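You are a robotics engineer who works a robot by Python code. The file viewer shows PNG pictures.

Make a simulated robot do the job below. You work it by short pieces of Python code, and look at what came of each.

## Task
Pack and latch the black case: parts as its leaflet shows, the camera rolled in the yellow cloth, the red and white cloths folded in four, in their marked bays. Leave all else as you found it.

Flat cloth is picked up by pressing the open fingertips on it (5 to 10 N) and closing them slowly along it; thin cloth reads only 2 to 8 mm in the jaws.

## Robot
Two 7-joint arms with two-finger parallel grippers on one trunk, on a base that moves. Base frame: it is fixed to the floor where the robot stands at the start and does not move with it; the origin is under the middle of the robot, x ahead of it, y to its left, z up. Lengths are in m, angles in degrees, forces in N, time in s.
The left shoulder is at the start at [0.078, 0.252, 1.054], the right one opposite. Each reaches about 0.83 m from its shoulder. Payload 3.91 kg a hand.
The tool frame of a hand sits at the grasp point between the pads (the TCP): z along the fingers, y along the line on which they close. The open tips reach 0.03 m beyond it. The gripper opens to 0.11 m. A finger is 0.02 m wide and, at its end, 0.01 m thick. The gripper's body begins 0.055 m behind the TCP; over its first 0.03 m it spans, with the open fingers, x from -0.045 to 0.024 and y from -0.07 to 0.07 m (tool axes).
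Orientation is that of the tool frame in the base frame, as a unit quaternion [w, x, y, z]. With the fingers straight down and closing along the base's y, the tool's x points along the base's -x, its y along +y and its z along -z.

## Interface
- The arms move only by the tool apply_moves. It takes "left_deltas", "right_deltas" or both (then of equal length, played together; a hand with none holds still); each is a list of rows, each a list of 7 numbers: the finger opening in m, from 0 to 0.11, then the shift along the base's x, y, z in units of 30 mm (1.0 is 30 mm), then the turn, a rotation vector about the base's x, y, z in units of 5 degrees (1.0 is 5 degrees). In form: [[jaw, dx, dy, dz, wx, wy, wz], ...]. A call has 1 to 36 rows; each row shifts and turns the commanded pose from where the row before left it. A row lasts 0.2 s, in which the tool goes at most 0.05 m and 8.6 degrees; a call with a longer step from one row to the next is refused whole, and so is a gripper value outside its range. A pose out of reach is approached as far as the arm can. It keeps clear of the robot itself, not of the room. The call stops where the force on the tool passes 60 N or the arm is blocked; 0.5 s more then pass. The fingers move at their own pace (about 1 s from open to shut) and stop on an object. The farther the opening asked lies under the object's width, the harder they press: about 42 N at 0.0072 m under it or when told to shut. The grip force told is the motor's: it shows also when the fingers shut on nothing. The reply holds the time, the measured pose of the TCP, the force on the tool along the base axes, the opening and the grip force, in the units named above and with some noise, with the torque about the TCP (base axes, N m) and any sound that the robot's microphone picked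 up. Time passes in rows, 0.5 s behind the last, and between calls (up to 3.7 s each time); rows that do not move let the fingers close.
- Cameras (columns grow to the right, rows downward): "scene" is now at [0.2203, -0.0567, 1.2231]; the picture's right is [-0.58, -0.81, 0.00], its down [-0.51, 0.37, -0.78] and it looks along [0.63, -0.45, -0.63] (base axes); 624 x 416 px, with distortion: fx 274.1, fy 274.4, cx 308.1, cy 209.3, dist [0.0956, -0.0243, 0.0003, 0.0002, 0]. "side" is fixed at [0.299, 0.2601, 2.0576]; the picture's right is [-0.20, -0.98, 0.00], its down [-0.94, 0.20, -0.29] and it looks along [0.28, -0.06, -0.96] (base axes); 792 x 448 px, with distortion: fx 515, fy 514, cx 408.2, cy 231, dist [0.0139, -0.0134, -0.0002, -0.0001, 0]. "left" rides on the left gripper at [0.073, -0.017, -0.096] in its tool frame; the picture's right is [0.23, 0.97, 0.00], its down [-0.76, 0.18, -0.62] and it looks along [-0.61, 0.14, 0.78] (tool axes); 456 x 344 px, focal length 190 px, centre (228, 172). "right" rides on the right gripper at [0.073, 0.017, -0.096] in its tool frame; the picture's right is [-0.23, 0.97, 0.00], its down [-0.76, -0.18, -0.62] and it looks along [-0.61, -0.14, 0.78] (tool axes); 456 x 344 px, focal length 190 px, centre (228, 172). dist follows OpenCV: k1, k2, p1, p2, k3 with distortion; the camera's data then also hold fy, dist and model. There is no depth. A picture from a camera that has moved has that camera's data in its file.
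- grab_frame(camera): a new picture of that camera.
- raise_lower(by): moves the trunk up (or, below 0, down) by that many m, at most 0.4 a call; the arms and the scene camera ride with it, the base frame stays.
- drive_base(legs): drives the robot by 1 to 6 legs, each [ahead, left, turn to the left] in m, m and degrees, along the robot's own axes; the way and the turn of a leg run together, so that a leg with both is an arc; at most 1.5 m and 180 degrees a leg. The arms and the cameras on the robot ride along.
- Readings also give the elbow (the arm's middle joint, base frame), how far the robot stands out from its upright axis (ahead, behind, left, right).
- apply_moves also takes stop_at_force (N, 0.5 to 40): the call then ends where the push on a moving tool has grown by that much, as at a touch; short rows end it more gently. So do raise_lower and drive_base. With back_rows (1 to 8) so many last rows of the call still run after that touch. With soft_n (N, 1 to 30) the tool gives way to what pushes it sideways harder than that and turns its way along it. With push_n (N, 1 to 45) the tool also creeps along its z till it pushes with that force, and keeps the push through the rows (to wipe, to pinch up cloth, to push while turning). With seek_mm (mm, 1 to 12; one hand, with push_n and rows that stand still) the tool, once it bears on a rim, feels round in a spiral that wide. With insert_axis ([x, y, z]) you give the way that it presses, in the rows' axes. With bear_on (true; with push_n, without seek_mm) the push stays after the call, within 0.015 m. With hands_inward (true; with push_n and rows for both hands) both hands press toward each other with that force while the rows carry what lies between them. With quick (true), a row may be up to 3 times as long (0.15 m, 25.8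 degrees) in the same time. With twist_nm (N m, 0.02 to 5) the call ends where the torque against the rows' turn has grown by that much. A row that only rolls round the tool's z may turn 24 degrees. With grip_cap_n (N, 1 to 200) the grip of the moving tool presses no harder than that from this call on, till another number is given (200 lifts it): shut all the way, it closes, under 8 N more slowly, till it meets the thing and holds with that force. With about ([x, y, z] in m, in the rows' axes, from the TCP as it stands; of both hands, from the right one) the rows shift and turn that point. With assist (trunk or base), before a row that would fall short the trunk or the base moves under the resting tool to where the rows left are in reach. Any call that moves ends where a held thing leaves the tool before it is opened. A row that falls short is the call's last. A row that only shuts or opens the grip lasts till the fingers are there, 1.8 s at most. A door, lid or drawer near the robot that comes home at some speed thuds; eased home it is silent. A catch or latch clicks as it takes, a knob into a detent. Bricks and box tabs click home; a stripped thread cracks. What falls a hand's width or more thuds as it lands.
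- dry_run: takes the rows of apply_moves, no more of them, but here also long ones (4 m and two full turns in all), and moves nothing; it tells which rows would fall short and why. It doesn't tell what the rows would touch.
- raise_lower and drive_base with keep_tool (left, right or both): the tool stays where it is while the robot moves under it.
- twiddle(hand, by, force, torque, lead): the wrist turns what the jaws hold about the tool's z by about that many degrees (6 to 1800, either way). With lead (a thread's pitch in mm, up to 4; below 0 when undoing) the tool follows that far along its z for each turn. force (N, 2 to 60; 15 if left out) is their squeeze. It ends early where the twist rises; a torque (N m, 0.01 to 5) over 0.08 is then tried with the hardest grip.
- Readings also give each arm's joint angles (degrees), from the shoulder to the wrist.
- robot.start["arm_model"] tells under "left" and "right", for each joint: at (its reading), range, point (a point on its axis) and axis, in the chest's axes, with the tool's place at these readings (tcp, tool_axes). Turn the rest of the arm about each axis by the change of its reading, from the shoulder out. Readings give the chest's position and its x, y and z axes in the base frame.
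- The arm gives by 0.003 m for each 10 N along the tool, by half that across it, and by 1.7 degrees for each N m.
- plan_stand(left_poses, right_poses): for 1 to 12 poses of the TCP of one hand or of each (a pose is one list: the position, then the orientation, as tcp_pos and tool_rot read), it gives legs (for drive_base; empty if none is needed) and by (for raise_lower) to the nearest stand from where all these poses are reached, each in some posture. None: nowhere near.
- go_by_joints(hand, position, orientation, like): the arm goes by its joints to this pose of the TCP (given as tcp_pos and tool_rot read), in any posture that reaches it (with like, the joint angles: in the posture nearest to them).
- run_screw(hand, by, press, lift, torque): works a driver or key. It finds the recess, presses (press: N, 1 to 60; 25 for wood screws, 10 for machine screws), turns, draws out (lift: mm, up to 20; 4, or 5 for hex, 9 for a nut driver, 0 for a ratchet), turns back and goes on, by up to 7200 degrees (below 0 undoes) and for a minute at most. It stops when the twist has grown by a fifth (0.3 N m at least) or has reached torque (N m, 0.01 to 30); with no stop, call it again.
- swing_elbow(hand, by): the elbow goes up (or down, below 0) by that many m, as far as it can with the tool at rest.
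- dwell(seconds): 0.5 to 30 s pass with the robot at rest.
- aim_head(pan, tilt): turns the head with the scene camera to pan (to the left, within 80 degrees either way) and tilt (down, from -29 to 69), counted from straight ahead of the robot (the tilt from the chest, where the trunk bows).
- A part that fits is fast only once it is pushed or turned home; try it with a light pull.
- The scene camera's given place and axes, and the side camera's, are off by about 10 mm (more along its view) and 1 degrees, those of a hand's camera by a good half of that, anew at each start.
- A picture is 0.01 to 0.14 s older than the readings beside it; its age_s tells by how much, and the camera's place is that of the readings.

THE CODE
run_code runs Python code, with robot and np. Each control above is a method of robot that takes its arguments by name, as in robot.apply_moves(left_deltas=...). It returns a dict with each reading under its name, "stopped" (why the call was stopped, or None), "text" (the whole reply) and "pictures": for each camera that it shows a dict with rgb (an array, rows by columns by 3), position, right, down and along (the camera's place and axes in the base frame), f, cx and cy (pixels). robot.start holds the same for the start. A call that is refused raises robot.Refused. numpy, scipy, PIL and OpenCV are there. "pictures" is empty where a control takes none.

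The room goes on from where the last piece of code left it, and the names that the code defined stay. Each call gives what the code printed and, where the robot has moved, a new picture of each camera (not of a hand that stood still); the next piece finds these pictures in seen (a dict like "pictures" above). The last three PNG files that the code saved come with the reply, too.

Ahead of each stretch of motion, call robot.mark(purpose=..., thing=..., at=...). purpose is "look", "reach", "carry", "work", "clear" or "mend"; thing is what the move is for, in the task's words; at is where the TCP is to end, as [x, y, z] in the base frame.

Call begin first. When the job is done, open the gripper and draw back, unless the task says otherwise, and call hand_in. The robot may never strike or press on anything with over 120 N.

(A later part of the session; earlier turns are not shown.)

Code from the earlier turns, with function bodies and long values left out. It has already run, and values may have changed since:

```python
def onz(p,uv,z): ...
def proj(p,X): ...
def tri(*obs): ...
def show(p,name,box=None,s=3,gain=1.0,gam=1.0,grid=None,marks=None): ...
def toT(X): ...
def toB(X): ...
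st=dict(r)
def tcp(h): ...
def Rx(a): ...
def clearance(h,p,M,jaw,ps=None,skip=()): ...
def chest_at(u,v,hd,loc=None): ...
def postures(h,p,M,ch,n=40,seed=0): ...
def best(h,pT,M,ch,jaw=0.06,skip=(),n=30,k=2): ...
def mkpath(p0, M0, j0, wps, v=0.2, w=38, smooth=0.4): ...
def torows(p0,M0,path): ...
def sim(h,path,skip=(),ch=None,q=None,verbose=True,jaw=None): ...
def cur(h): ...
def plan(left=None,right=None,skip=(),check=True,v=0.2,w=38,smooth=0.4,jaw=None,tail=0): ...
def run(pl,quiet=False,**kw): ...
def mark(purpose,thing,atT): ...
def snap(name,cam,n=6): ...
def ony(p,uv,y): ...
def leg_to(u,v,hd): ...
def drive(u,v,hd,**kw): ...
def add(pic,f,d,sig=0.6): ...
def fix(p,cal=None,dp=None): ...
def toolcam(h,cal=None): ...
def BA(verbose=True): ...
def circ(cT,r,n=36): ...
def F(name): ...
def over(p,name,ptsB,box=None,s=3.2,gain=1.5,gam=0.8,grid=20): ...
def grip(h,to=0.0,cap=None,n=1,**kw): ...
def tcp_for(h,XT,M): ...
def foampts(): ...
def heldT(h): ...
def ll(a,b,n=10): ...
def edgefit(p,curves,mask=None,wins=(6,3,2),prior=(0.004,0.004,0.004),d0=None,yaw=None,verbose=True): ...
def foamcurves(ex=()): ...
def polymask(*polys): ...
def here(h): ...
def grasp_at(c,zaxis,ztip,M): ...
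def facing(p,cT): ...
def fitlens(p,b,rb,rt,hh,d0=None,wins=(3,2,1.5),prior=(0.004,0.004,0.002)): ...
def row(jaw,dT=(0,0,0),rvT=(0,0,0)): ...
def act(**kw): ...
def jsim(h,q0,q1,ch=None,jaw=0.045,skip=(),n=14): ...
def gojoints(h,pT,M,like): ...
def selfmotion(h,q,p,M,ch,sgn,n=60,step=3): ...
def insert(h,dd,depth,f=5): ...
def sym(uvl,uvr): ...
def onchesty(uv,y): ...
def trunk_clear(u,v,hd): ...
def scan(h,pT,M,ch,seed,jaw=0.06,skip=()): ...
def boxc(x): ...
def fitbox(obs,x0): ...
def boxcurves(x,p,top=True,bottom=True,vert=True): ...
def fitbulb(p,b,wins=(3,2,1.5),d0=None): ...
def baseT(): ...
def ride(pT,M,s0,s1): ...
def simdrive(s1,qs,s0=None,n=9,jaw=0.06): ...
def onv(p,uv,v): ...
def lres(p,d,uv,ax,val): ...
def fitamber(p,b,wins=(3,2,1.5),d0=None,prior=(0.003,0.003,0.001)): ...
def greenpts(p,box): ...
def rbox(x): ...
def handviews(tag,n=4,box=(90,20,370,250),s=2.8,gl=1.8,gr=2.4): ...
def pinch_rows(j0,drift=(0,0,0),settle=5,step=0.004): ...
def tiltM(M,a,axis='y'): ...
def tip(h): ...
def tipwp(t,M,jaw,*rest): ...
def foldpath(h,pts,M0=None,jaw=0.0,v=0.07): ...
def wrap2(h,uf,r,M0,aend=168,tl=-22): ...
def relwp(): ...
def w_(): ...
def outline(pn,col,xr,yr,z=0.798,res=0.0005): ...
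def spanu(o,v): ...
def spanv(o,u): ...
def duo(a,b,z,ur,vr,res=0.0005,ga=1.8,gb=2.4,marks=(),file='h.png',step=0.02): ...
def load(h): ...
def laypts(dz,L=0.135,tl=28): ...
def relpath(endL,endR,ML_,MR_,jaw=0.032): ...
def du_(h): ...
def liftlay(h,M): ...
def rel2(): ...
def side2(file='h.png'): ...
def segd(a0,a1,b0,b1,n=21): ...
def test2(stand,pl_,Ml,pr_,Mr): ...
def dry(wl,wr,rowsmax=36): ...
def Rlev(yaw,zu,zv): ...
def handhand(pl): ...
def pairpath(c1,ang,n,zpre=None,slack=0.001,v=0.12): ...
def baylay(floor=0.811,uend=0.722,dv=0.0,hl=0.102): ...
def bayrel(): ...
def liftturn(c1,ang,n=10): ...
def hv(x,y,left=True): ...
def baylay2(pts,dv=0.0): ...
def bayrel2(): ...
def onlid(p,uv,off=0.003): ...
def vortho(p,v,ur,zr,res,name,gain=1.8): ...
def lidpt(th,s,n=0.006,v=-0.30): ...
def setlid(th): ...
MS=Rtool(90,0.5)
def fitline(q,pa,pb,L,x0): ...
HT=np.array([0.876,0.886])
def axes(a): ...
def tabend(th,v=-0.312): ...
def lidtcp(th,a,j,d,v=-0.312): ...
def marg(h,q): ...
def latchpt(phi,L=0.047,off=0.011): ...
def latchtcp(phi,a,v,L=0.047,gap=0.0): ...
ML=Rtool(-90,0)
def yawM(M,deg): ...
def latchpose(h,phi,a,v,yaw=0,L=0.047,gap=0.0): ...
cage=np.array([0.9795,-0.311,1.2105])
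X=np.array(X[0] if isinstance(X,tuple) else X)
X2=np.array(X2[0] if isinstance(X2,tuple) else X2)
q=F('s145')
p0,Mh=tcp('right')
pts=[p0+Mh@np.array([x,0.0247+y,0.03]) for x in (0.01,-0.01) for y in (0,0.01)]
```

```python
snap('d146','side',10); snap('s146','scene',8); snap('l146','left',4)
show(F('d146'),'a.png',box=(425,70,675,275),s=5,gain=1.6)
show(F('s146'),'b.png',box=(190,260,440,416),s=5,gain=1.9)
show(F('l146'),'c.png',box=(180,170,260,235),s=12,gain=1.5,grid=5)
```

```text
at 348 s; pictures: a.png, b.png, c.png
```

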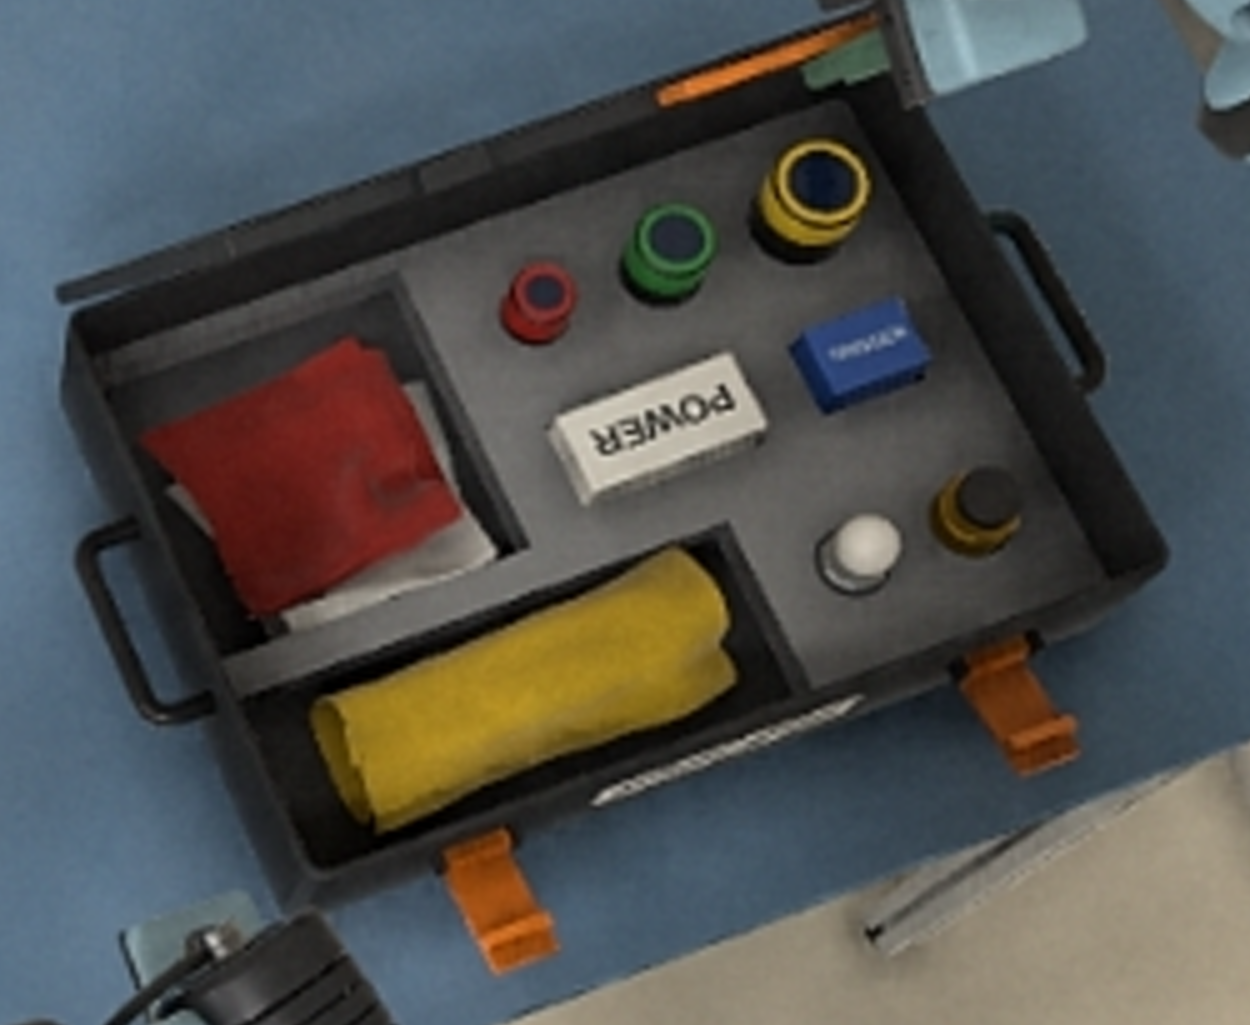

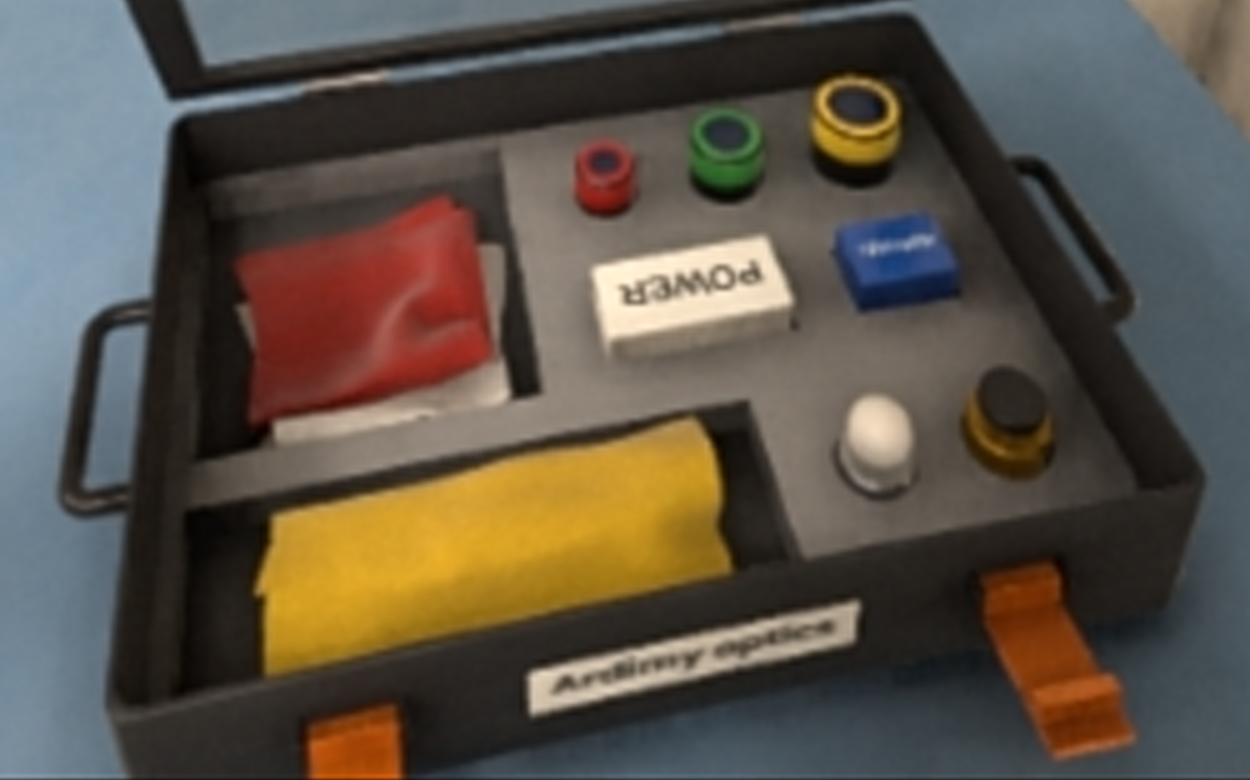

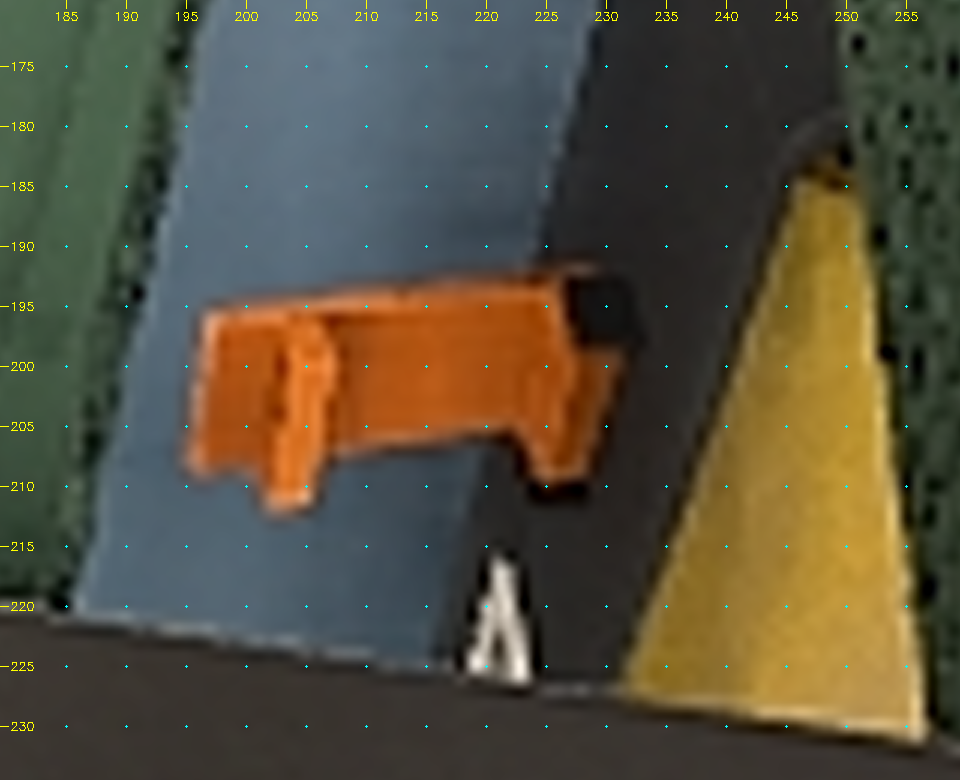

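```python
q=F('r146'); show(q,'a.png',box=(235,80,295,160),s=12,gain=1.5,grid=5)
p0,Mh=tcp('right')
for px in ((245.7,95.0),(250.5,97.0),(254,91),(261,100)):
    P=np.array(onv(q,px,-0.3464)); P=P if abs(P[1]+0.3464)<1e-3 else toT(P)
    print(px,P,'tool',Mh.T@(toB(P)-p0),'r',np.hypot(P[0]-HT[0],P[2]-HT[1]).round(4),'th',np.degrees(np.arctan2(P[0]-HT[0],P[2]-HT[1])).round(1))
vortho(F('l146'),-0.146,(0.47,0.59),(0.81,0.90),0.00015,'b.png')
```

```text
(245.7, 95.0) [ 0.7429 -0.3464  1.1813] tool [0.0339 0.0165 0.0271] r 0.324 th -24.3
(250.5, 97.0) [ 0.7386 -0.3464  1.1857] tool [0.0339 0.0189 0.0216] r 0.3296 th -24.6
(254, 91) [ 0.7391 -0.3464  1.1762] tool [0.034  0.0219 0.0306] r 0.3209 th -25.3
(261, 100) [ 0.731  -0.3464  1.1921] tool [0.0339 0.0238 0.0129] r 0.3387 th -25.4
at 348 s; pictures: a.png, b.png
```

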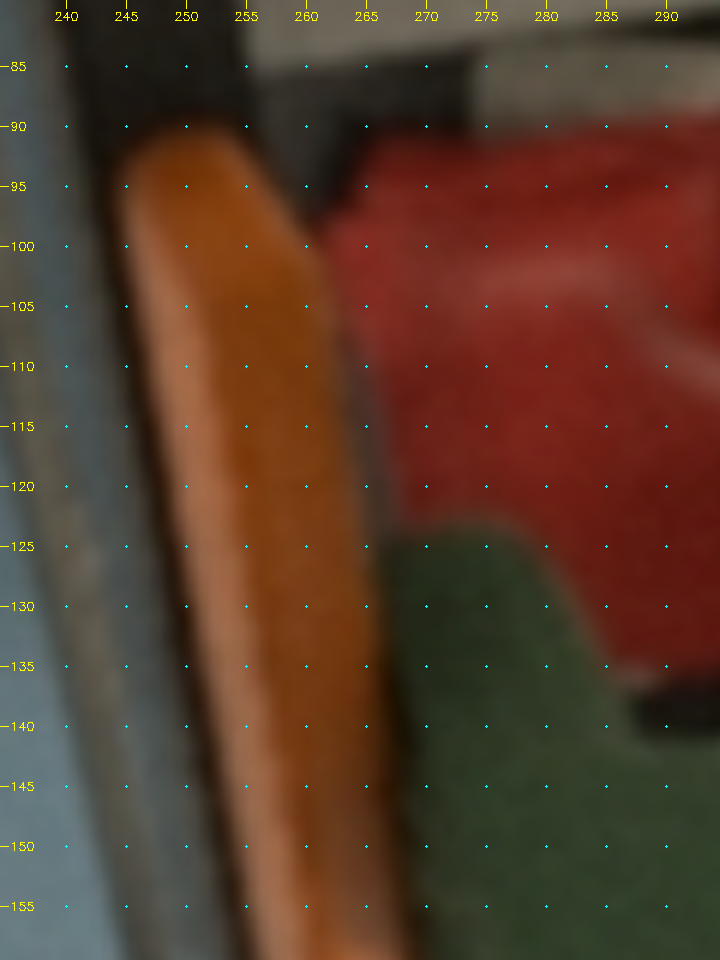

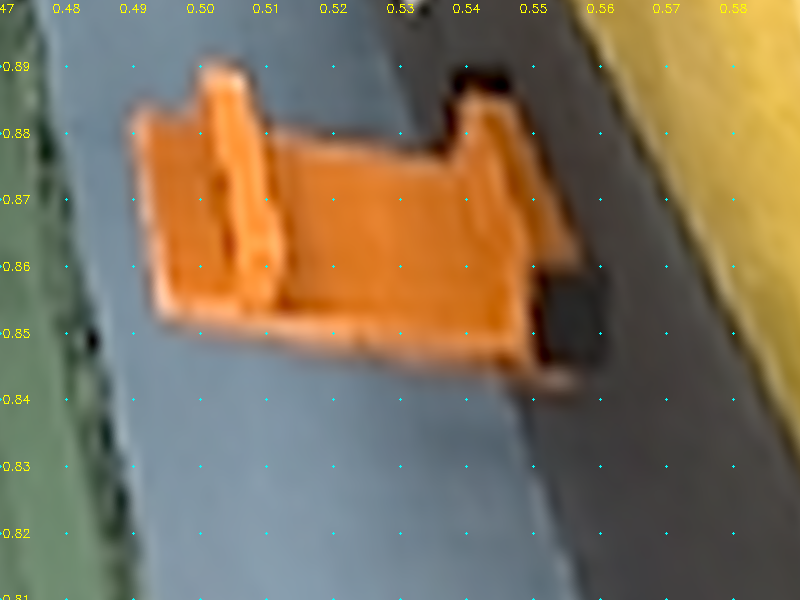

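```python
q=F('s146')
p0,Mh=tcp('right')
print([np.array(proj(q,p0+Mh@np.array([x,0.0237+y,0.03]))).round(1) for x in (0.01,-0.01) for y in (0,0.01)])
for d in (0.012,0.018,0.024,0.03):
    print(d,[np.array(proj(q,p0+Mh@np.array([x,0.0237-y,0.03-d]))).round(1) for x in (0.034,-0.066) for y in (0,0.006)])
show(q,'a.png',box=(275,170,355,230),s=12,gain=1.8,grid=5)
```

```text
[array([[320.9, 209.4]]), array([[321.9, 213. ]]), array([[311.7, 210.3]]), array([[312.6, 213.9]])]
0.012 [array([[332.5, 204.6]]), array([[331.8, 202.5]]), array([[285.4, 209.1]]), array([[285. , 206.9]])]
0.018 [array([[332.9, 202.7]]), array([[332.2, 200.6]]), array([[285.4, 207.2]]), array([[285., 205.]])]
0.024 [array([[333.3, 200.8]]), array([[332.6, 198.7]]), array([[285.5, 205.2]]), array([[285.1, 203. ]])]
0.03 [array([[333.8, 198.8]]), array([[333. , 196.7]]), array([[285.5, 203.2]]), array([[285.1, 201. ]])]
at 348 s; pictures: a.png
```

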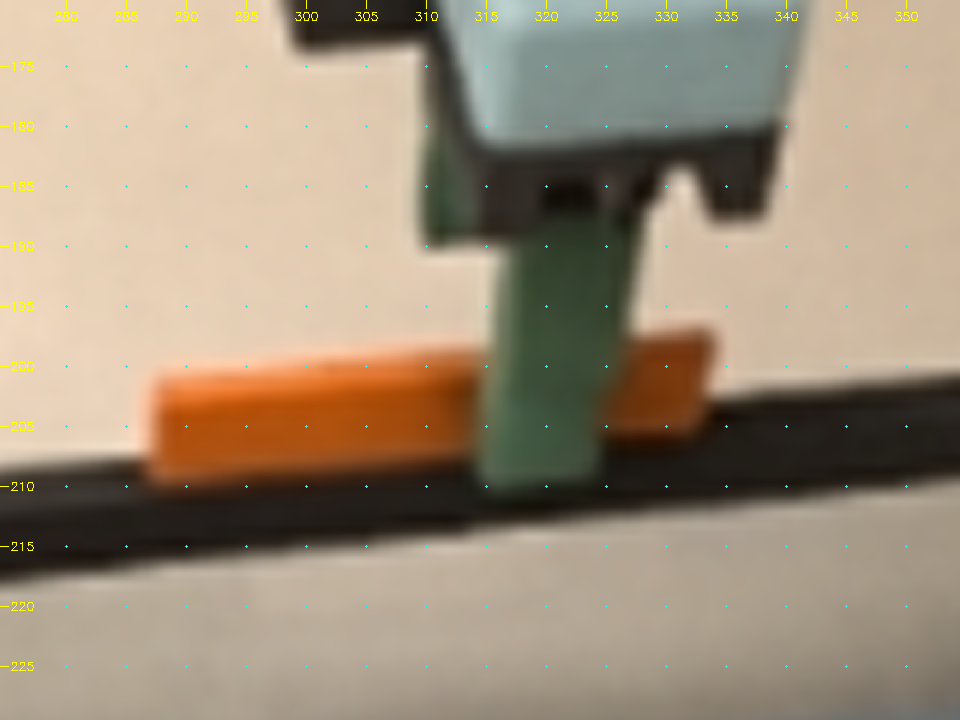

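```python
RT_=0.344; PV=np.array([0.555,0.852]); VT=-0.314
print(here('right'), lidtcp(-25.2,-21,0.0474,0.021,VT))
wr=[]
for th,a,j,d in [(-29,-24,0.04,0.021),(-35,-29,0.028,0.02),(-41,-34,0.022,0.02),(-47,-38.5,0.022,0.02),(-53,-43,0.022,0.019),(-59,-47.5,0.022,0.019),(-65,-52,0.022,0.018),(-71,-56,0.022,0.018),(-77,-59.5,0.022,0.017),(-81,-62,0.022,0.017),(-85,-64,0.022,0.017)]:
    wr.append((lidtcp(th,a,j,d,VT),tiltM(MS,a),j,0.13))
pL0,MLa=latchpose('left',80,-45,-0.163,-10,L=0.049,gap=0.016)
preL=pL0+np.array([-0.03,0.004,0.004])
print(pL0,preL)
wl=[(np.array([0.455,-0.07,0.935]),yawM(tiltM(ML,-32),-6),0.015),(preL,MLa,0.0)]
setlid(-85)
pl=plan(left=wl,right=wr,skip=('tab',))
print(handhand(pl))
print(np.round(pl[0]['right_deltas'],2))
```

```text
[ 0.7486 -0.3127  1.2128] [ 0.7502 -0.314   1.215 ]
[ 0.4756 -0.1583  0.8481] [ 0.4456 -0.1543  0.8521]
left rows 17 ikerr 0.0000 margin 14 q [  66.   18. -110.  114.    3.  -87.   13.] elbow [0.38 0.16 1.07] 
   clear [(0.021, 'latchL', 'finger', 6), (0.034, 'table', 'finger', 8), (0.071, 'lid', 'finger', 3), (0.077, 'wF', 'finger', 4), (0.086, 'wL', 'finger', 4)]
right rows 17 ikerr 0.0000 margin 14 q [  76.   38. -113.  124.  -12.  -87.   19.] elbow [ 0.36 -0.6   1.13] 
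   clear [(0.006, 'lid', 'finger', 16), (0.023, 'wF', 'finger', 16), (0.074, 'foam', 'finger', 16), (0.078, 'cam', 'finger', 16), (0.158, 'Win', 'finger', 11)]
dry: every row is in reach
0.0659
[[ 0.05 -0.19 -0.04 -0.07  0.03 -0.15  0.01]
 [ 0.04 -0.54 -0.11 -0.23  0.08 -0.43  0.03]
 [ 0.03 -0.76 -0.13 -0.38  0.1  -0.61  0.02]
 [ 0.03 -0.73 -0.11 -0.44  0.1  -0.61 -0.  ]
 [ 0.02 -0.68 -0.11 -0.5   0.1  -0.63  0.  ]
 [ 0.02 -0.61 -0.1  -0.51  0.09 -0.59  0.  ]
 [ 0.02 -0.6  -0.09 -0.58  0.1  -0.61 -0.  ]
 [ 0.02 -0.56 -0.09 -0.62  0.1  -0.61 -0.  ]
 [ 0.02 -0.49 -0.08 -0.63  0.09 -0.58 -0.  ]
 [ 0.02 -0.47 -0.07 -0.7   0.1  -0.61 -0.  ]
 [ 0.02 -0.42 -0.07 -0.72  0.09 -0.6   0.  ]
 [ 0.02 -0.35 -0.05 -0.72  0.08 -0.54  0.  ]
 [ 0.02 -0.31 -0.05 -0.79  0.08 -0.52 -0.  ]
 [ 0.02 -0.26 -0.04 -0.82  0.08 -0.51  0.  ]
 [ 0.02 -0.2  -0.03 -0.83  0.08 -0.49  0.  ]
 [ 0.02 -0.1  -0.02 -0.58  0.05 -0.31  0.  ]
 [ 0.02 -0.03 -0.   -0.2   0.02 -0.1  -0.  ]]
at 348 s; pictures: scene, side
```

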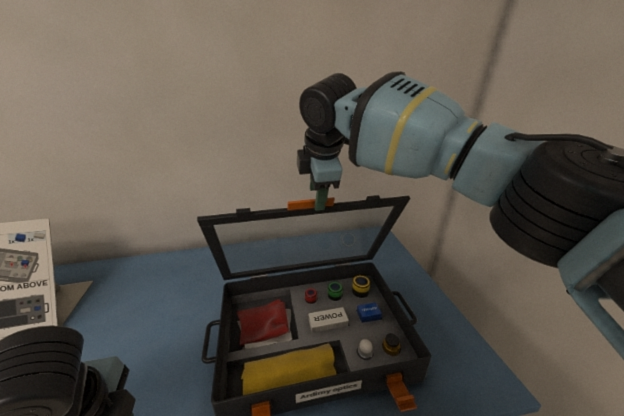

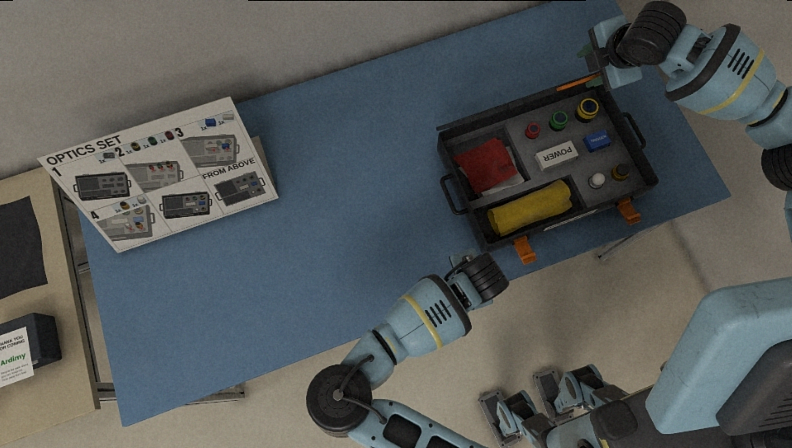

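```python
mark('work','lid of the black case',wr[-1][0])
r=run(pl)
print([l for l in r['text'].split('\n') if 'sound' in l or 'hear' in l] if isinstance(r,dict) else r)
snap('r147','right',4); snap('l147','left',4); snap('d147','side',6)
show(F('r147'),'a.png',box=(130,40,350,230),s=5,gain=1.7)
show(F('l147'),'b.png',box=(130,40,350,230),s=5,gain=1.6)
show(F('d147'),'c.png',box=(470,150,675,300),s=5,gain=1.6)
```

```text
t 351.4 stopped: None
  left T [ 0.4459 -0.1548  0.8527] z [ 0.6941 -0.1208 -0.7097] y [ 0.6994 -0.12    0.7045] F [-0.3642  0.2595 -0.1   ] open 0.0 grip 32.4 
     q [72.0, 15.5, -116.4, 114.3, 6.8, -86.1, 19.3] elbowT [0.3955 0.1476 1.0921]
  right T [ 0.5274 -0.3142  0.9327] z [ 0.8983  0.0078 -0.4393] y [-0.4394  0.0033 -0.8983] F [ 0.0679 -0.2131 -3.1   ] open 0.0238 grip 1.3 
     q [79.5, 36.4, -117.5, 123.4, -10.1, -87.3, 22.8] elbowT [ 0.3732 -0.5958  1.1441]
  baseT [ 0.101  -0.1687] -0.2 chestT [ 0.0909 -0.1683  1.2562] head [-12.0, 28.0]
  >> left joints allow a turn about the tool's z of: [230.0, -220.0]
  >> right joints allow a turn about the tool's z of: [240.0, -220.0]
[]
at 351 s; pictures: scene, right, left, side, a.png, b.png, c.png
```

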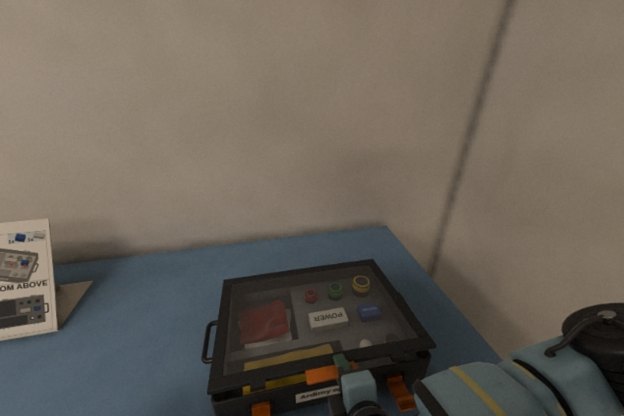

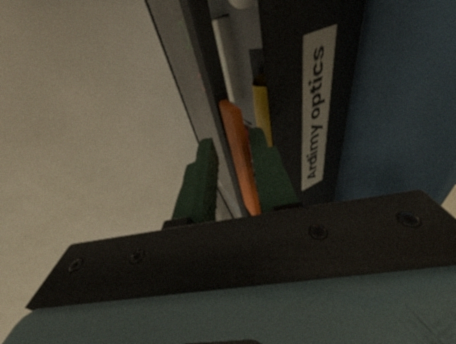

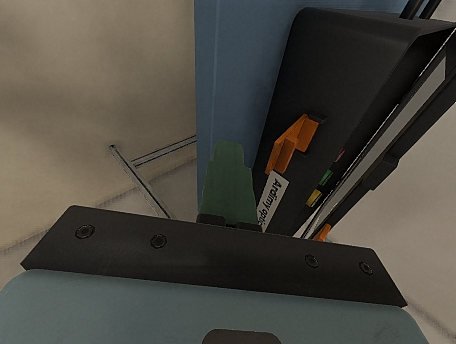

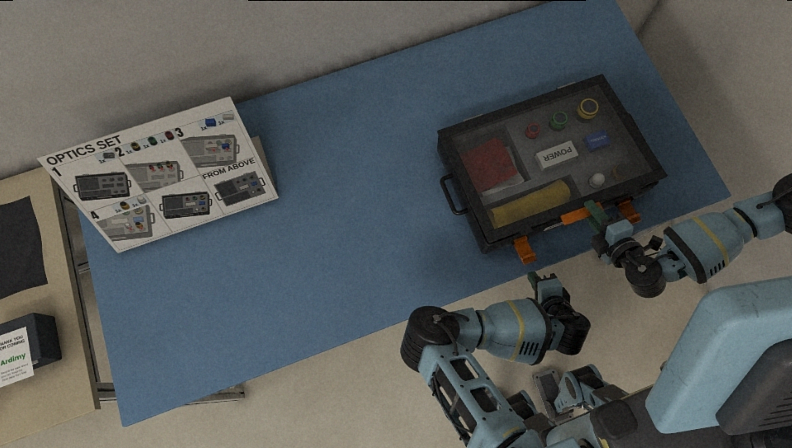

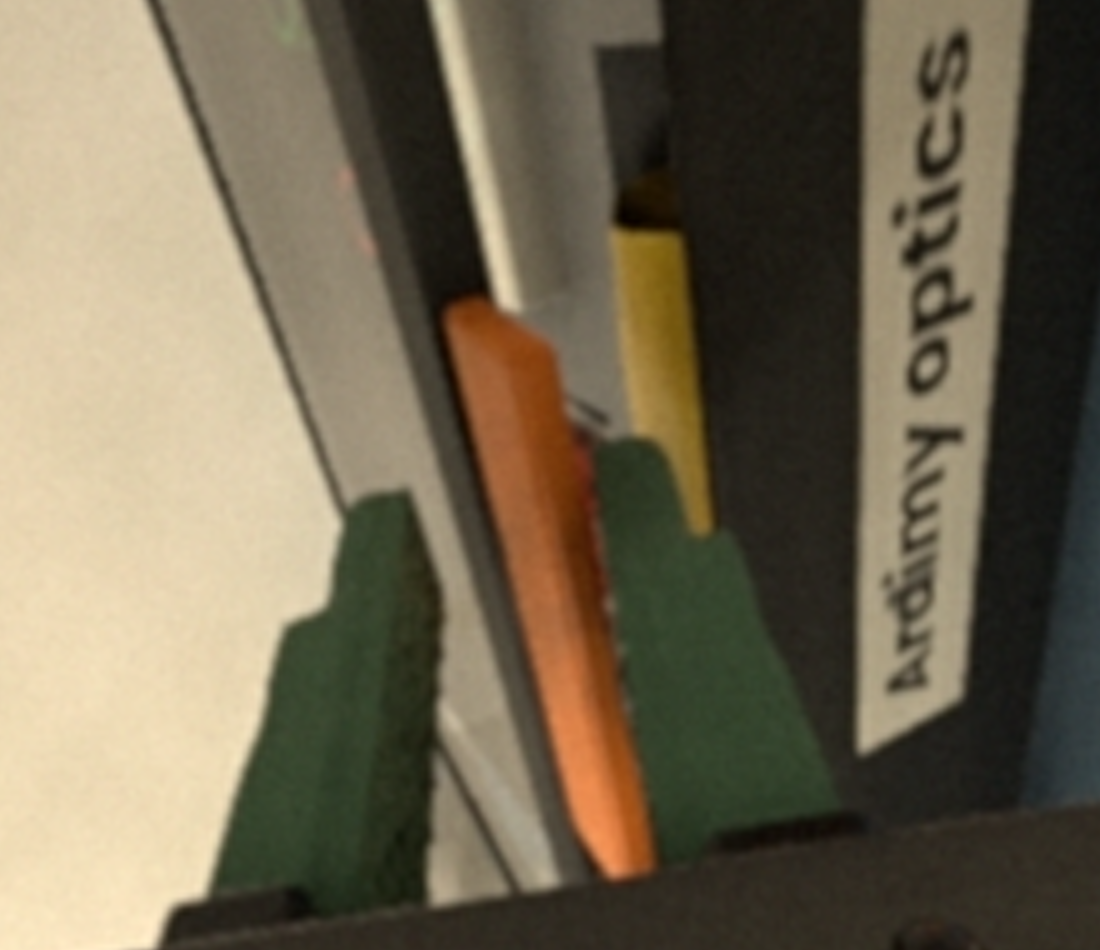

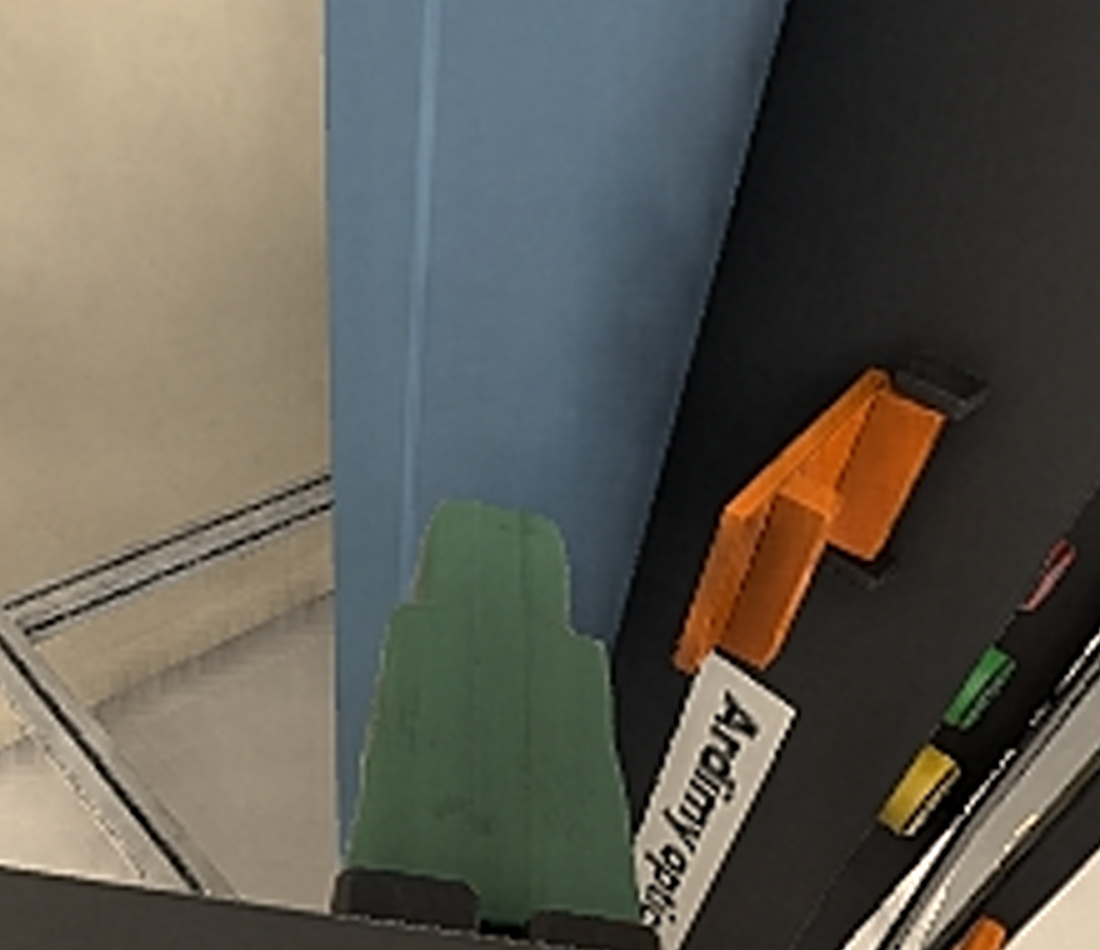

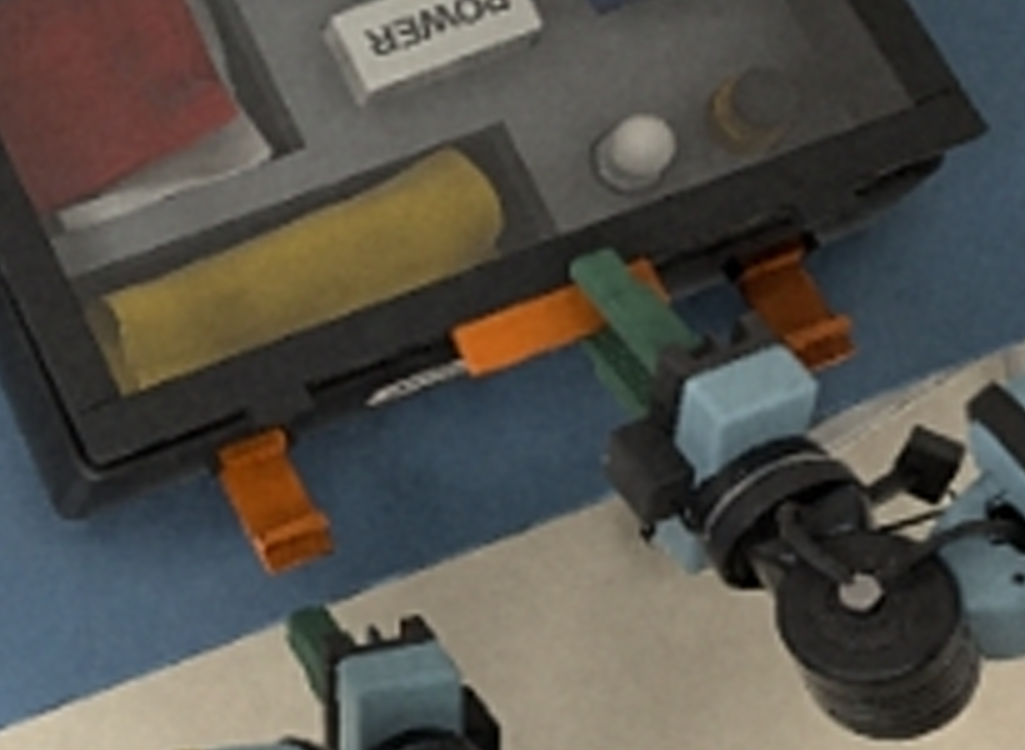

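```python
q=F('r147'); p0,Mh=tcp('right')
for px in ((348,104),(335,200)): print('bottom',toT(onz(q,px,0.797)))
for px in ((262,40),(272.4,146)): print('top',toT(onz(q,px,0.888)),toT(onz(q,px,0.885)))
for px in ((241.0,110),(235.6,112),(228,99),(219,101)):
    P=np.array(onv(q,px,-0.3464)); P=P if abs(P[1]+0.3464)<1e-3 else toT(P)
    print(px,P,'tool',Mh.T@(toB(P)-p0))
print('lower tip inner edge',toT(p0+Mh@np.array([0,0.012,0.03])),'upper tip',toT(p0+Mh@np.array([0,-0.012,0.03])))
# left latch from the two left pictures
a=F('l146'); b=F('l147')
def P5(x,y): return (130+x/5-0.4,40+y/5-0.4)
for nm,pa,pb in (('tip near',(196.2,195.6),P5(724,512)),('tip far',(194.8,208.6),P5(688,672)),('block near top',(230.5,198.2),P5(946,416))):
    X=tri((a,pa),(b,pb)); print(nm,toT(X[0]),X[1])
vortho(b,-0.146,(0.44,0.59),(0.80,0.93),0.00018,'b.png')
```

```text
bottom [ 0.5581 -0.2975  0.797 ]
bottom [ 0.5562 -0.1643  0.797 ]
top [ 0.5482 -0.3713  0.888 ] [ 0.5528 -0.3707  0.885 ]
top [ 0.5503 -0.2999  0.888 ] [ 0.555  -0.2963  0.885 ]
(241.0, 110) [ 0.5309 -0.3464  0.9172] tool [0.0323 0.0123 0.0097]
(235.6, 112) [ 0.5314 -0.3464  0.9203] tool [0.0323 0.0093 0.0087]
(228, 99) [ 0.5546 -0.3464  0.9135] tool [0.0325 0.0052 0.0325]
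(219, 101) [ 0.5577 -0.3464  0.9186] tool [ 0.0325 -0.0007  0.0331]
lower tip inner edge [ 0.5491 -0.3139  0.9087] upper tip [ 0.5597 -0.314   0.9303]
tip near [ 0.4929 -0.1467  0.8532] [0.0007, 0.0007]
tip far [ 0.4928 -0.1784  0.8565] [0.0006, 0.0006]
block near top [ 0.5565 -0.1496  0.8574] [0.0011, 0.0011]
at 351 s; pictures: b.png
```

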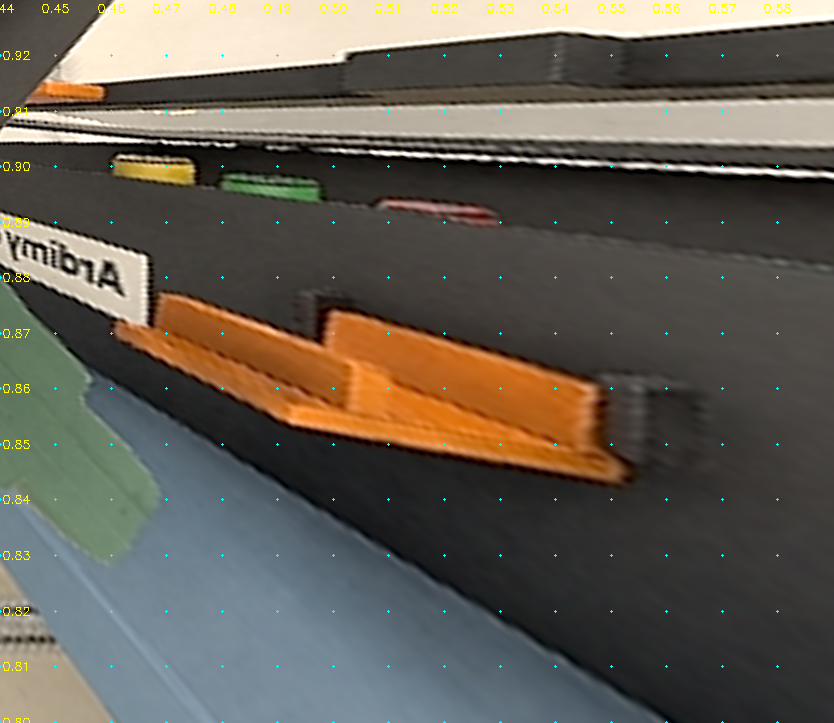

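```python
PV=np.array([0.5555,0.851])
pL0,MLa=latchpose('left',80,-45,-0.163,-10,L=0.049,gap=0.015)
dL=pL0-here('left'); print(dL)
dz=[-0.003,-0.005,-0.005,-0.005,-0.004,-0.003,-0.003,-0.002,-0.002,-0.002,-0.002,-0.002,-0.002,-0.002]
du=[-0.001,-0.001,-0.001,-0.001]+[0]*10
wgt=np.array([2,4.5,5,5,5,4.5,3,1]+[0]*6,float); wgt/=wgt.sum()
rr=[row(0.0238,(a,0,b)) for a,b in zip(du,dz)]
ll=[row(0.0,tuple(dL*w)) for w in wgt]
mark('work','lid of the black case',here('right')+np.array([-0.004,0,-0.036]))
r=act(left_deltas=ll,right_deltas=rr,stop_at_force=8)
print(r['text'][:200], '...', r['text'][-300:])
snap('r148','right',4); snap('l148','left',4)
show(F('r148'),'a.png',box=(130,40,350,230),s=5,gain=1.7)
vortho(F('l148'),-0.146,(0.44,0.59),(0.80,0.93),0.00018,'b.png')
```

```text
[ 0.0307 -0.004  -0.004 ]
t 354.8 stopped: stopped in row 14 (right hand): the force on the tool changed by as much as was asked; the commanded pose now lies on the row's line, as far along as the tool got
  left T [ 0.4766 -0.1585  0.8477] z [ 0.6941 -0.1208 -0.7097] y [ 0.6994 -0.12    0.7045] F [-0.5095 -0.0214 -0.4   ] open 0.0 grip 32.4 
     q [72.8, 15.4, -114.9, 109.2, 8.4, -80.9, 17.2] elbowT [0.3984 0.1462 1.0969]
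  right T [ 0.5234 -0.3135  0.8972] z [ 0.9037  0.0102 -0.4281] y [-0.4282  0.006  -0.9037] F [0.5095 0.0214 1.3   ] open 0.0237 grip 0.8 
     q [75.4, 34.6, -119.4, 118.3, -14.9, -86.2, 26.0] elbowT [ 0.3697 -0.5872  1.124 ]
  baseT [ 0.101  -0.1687] -0.2 chestT [ 0.0903 -0.168   1.2563] head [-12.0, 28.0]
  >> left joints allow a turn about the tool's z of: [220.0, -220.0]
  >> right joints allow a turn about the tool's z of: [230.0, -220.0]
  >> stopped in row 14 (right hand): the force on the tool changed by as much as was asked; the commanded pose now lies on the row's line, as far along as the tool got
clock: 354.8
left_tcp_pos: [0.4954, -0.0829, 0.8477]
left_tool_rot: [0.272, 0.659, 0.649, 0.267]
left_ft_force: [-0.5, -0.1, -0.4]
left_ft_torque: [-0.04, -0.06, 0.05]
left_opening: 0.0
left_grip_forc ... .152, 1.2563]
chest axes: [[0.9756, 0.1533, -0.1572], [-0.1552, 0.9879, -0.0001], [0.1553, 0.0245, 0.9876]]
head pan, tilt: [-12.0, 28.0]
stopped in row 14 (right hand): the force on the tool changed by as much as was asked; the commanded pose now lies on the row's line, as far along as the tool got
at 355 s; pictures: scene, right, left, side, a.png, b.png
```

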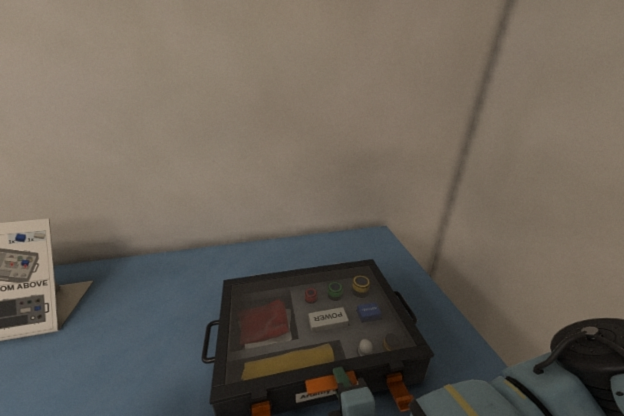

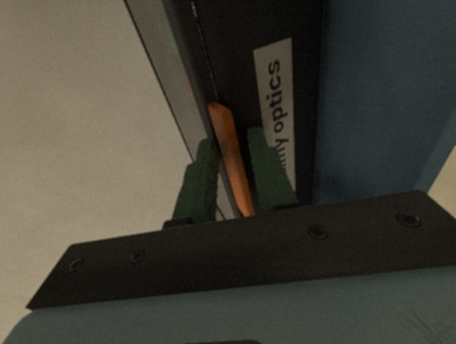

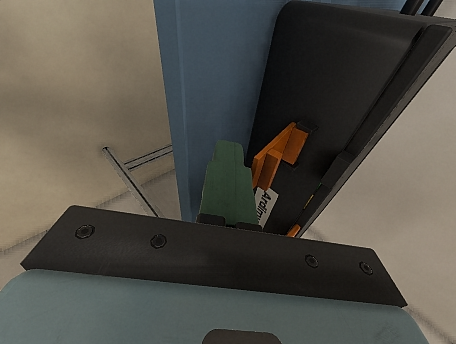

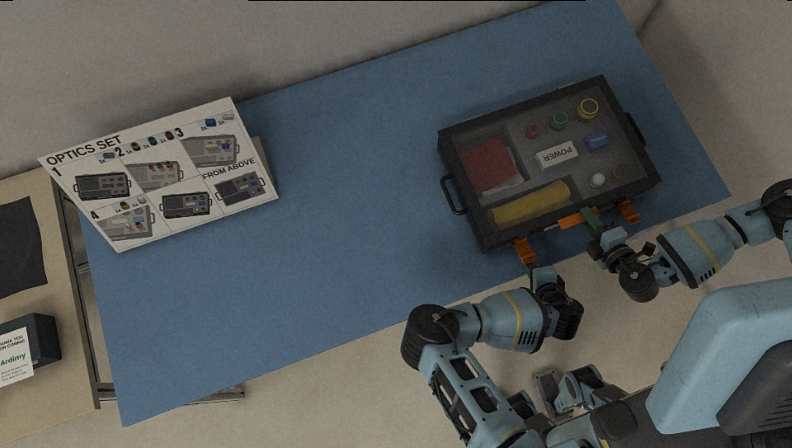

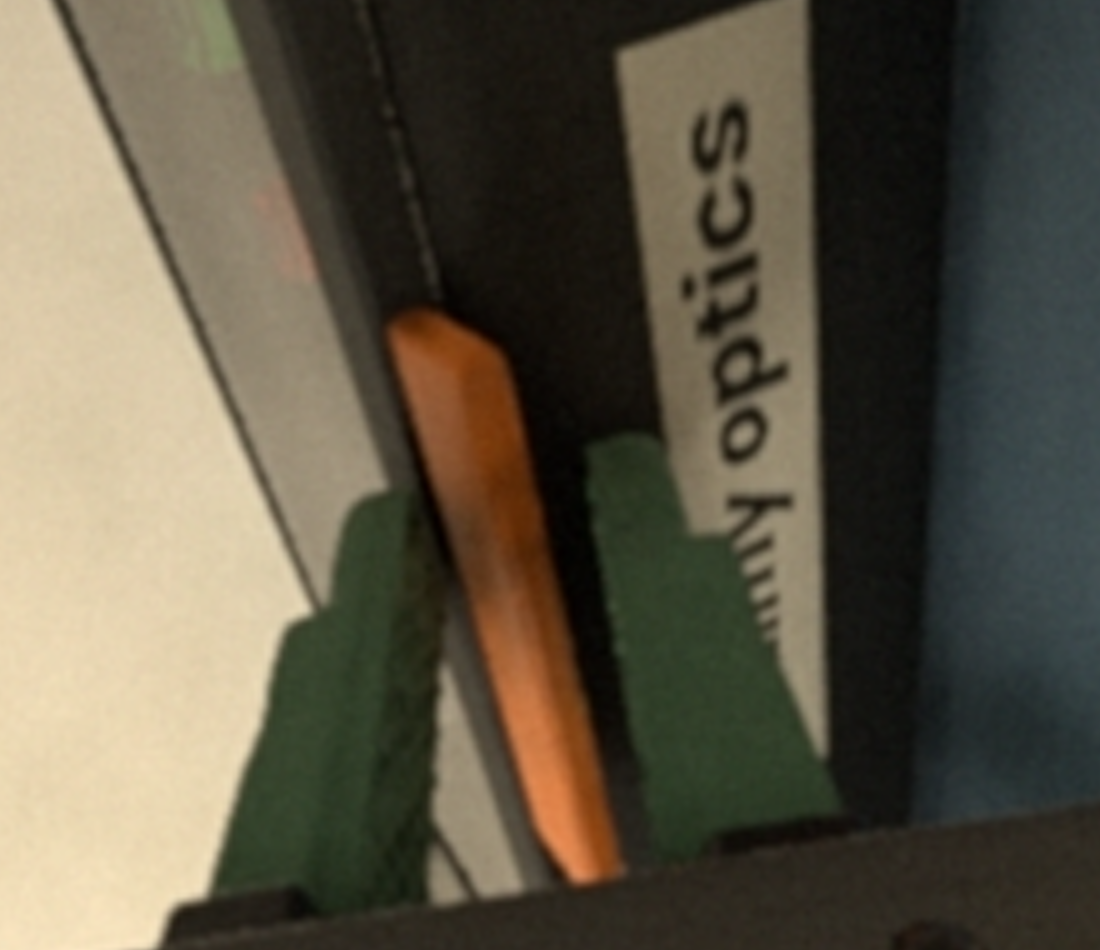

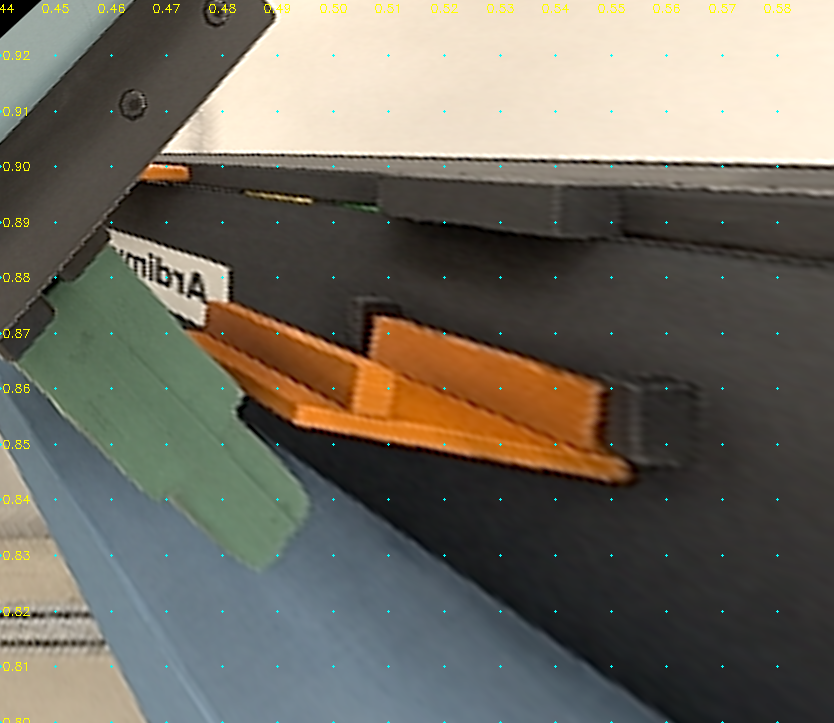

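```python
PV=np.array([0.553,0.853])
def latchrows(h,v,yaw,start,L=0.048,over=0.005):
    P=[start]
    for phi in (76,68,60,52,44,37,30,24,19,15):
        P.append(latchpose(h,phi,-45,v,yaw,L=L)[0])
    e=latchpose(h,0,-45,v,yaw,L=L)[0]+np.array([over,0,0])
    P=np.array(P)
    # resample: 5 mm steps on the arc, 2.5 mm steps for the last push
    s=np.r_[0,np.cumsum(np.linalg.norm(np.diff(P,axis=0),axis=1))]
    n=int(np.ceil(s[-1]/0.005)); A=np.array([np.interp(np.linspace(0,s[-1],n+1),s,P[:,i]) for i in range(3)]).T
    m=int(np.ceil(np.linalg.norm(e-A[-1])/0.0025)); B=A[-1]+(e-A[-1])*np.linspace(0,1,m+1)[1:,None]
    return np.vstack([A,B])
P=latchrows('left',-0.163,-10,here('left'))
print(len(P),P[[0,2,5,8,11,14,-1]])
D=np.diff(P,axis=0)
ll=[row(0.0,tuple(d)) for d in D]
rr=[row(0.0237,(0,0,-0.001 if i<3 else 0)) for i in range(len(D))]
print(robot.dry_run(left_deltas=ll,right_deltas=rr)['text'][:200])
mark('work','left latch of the black case',P[-1])
r=act(left_deltas=ll,right_deltas=rr,stop_at_force=18)
print([ (k,r[k]) for k in r if k not in ('text','pictures') and not k.startswith(('left_','right_','chest'))])
snap('l149','left',4)
show(F('l149'),'a.png',box=(130,40,350,230),s=5,gain=1.7)
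vortho(F('l149'),-0.146,(0.47,0.60),(0.83,0.94),0.00016,'b.png')
```

```text
24 [[ 0.4766 -0.1585  0.8477]
 [ 0.4769 -0.1584  0.8574]
 [ 0.4776 -0.1583  0.8719]
 [ 0.4812 -0.1583  0.886 ]
 [ 0.4886 -0.1583  0.8984]
 [ 0.4993 -0.1583  0.9081]
 [ 0.5205 -0.1583  0.9151]]
every row is in reach
t 359.7 stopped: None
  left T [ 0.5138 -0.1577  0.913 ] z [ 0.6834 -0.119  -0.7203] y [ 0.71   -0.1218  0.6936] F [-13.0101   2.2398  -3.9   ] open 0.0 grip 32.2 
     q [80.3, 17.8, -108.7, 112.4, 18.7, -80.4, 11.0] elbowT [0.4154 0.1586 1.1392]
  right T [ 0.523  -0.3137  0.8971] z [ 0.9027  0.0075 -0.4302] y [-0.4302  0.0027 -0.9027] F [ 0.6916 -0.1083  4.2   ] open 0.0242 grip 1.9 
     q [75.4, 34.6, -119.3, 118.2, -14.6, -86.1, 25.7] elbowT [ 0.3697 -0.5872  1.124 ]
  baseT [ 0.1009 -0.1686] -0.2 chestT [ 0.0887 -0.1677  1.2559] head [-12.0, 28.0]
  >> left joints allow a turn about the tool's z of: [220.0, -230.0]
  >> right joints allow a turn about the tool's z of: [230.0, -220.0]
  >> heard: click
[('stopped', None), ('clock', 359.7), ("left joints allow a turn about the tool's z of", [220.0, -230.0]), ("right joints allow a turn about the tool's z of", [230.0, -220.0]), ('trunk travel left (down, up)', [-0.506, 0.008]), ('robot x, y, heading', [0.1258, -0.151, 8.7]), ('stands out', [0.46, 0.28, 0.39, 0.49]), ('head pan, tilt', [-12.0, 28.0]), ('heard', 'click')]
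Traceback (most recent call last):
  File "code200", line 25, in <module>
    vortho(F('l149'),-0.146,(0.47,0.60),(0.83,0.94),0.00016,'b.png')
    ~~~~~~^^^^^^^^^^^^^^^^^^^^^^^^^^^^^^^^^^^^^^^^^^^^^^^^^^^^^^^^^^
  File "code169", line 4, in vortho
    Xc=(W-p['position'])@Rc(p).T;x=Xc[:,0]/Xc[:,2];y=Xc[:,1]/Xc[:,2];d=D(p);r2=x*x+y*y;k=1+d[0]*r2+d[1]*r2**2
                                                                       ~^^^
TypeError: 'numpy.ndarray' object is not callable
at 360 s; pictures: scene, left, side, a.png
```

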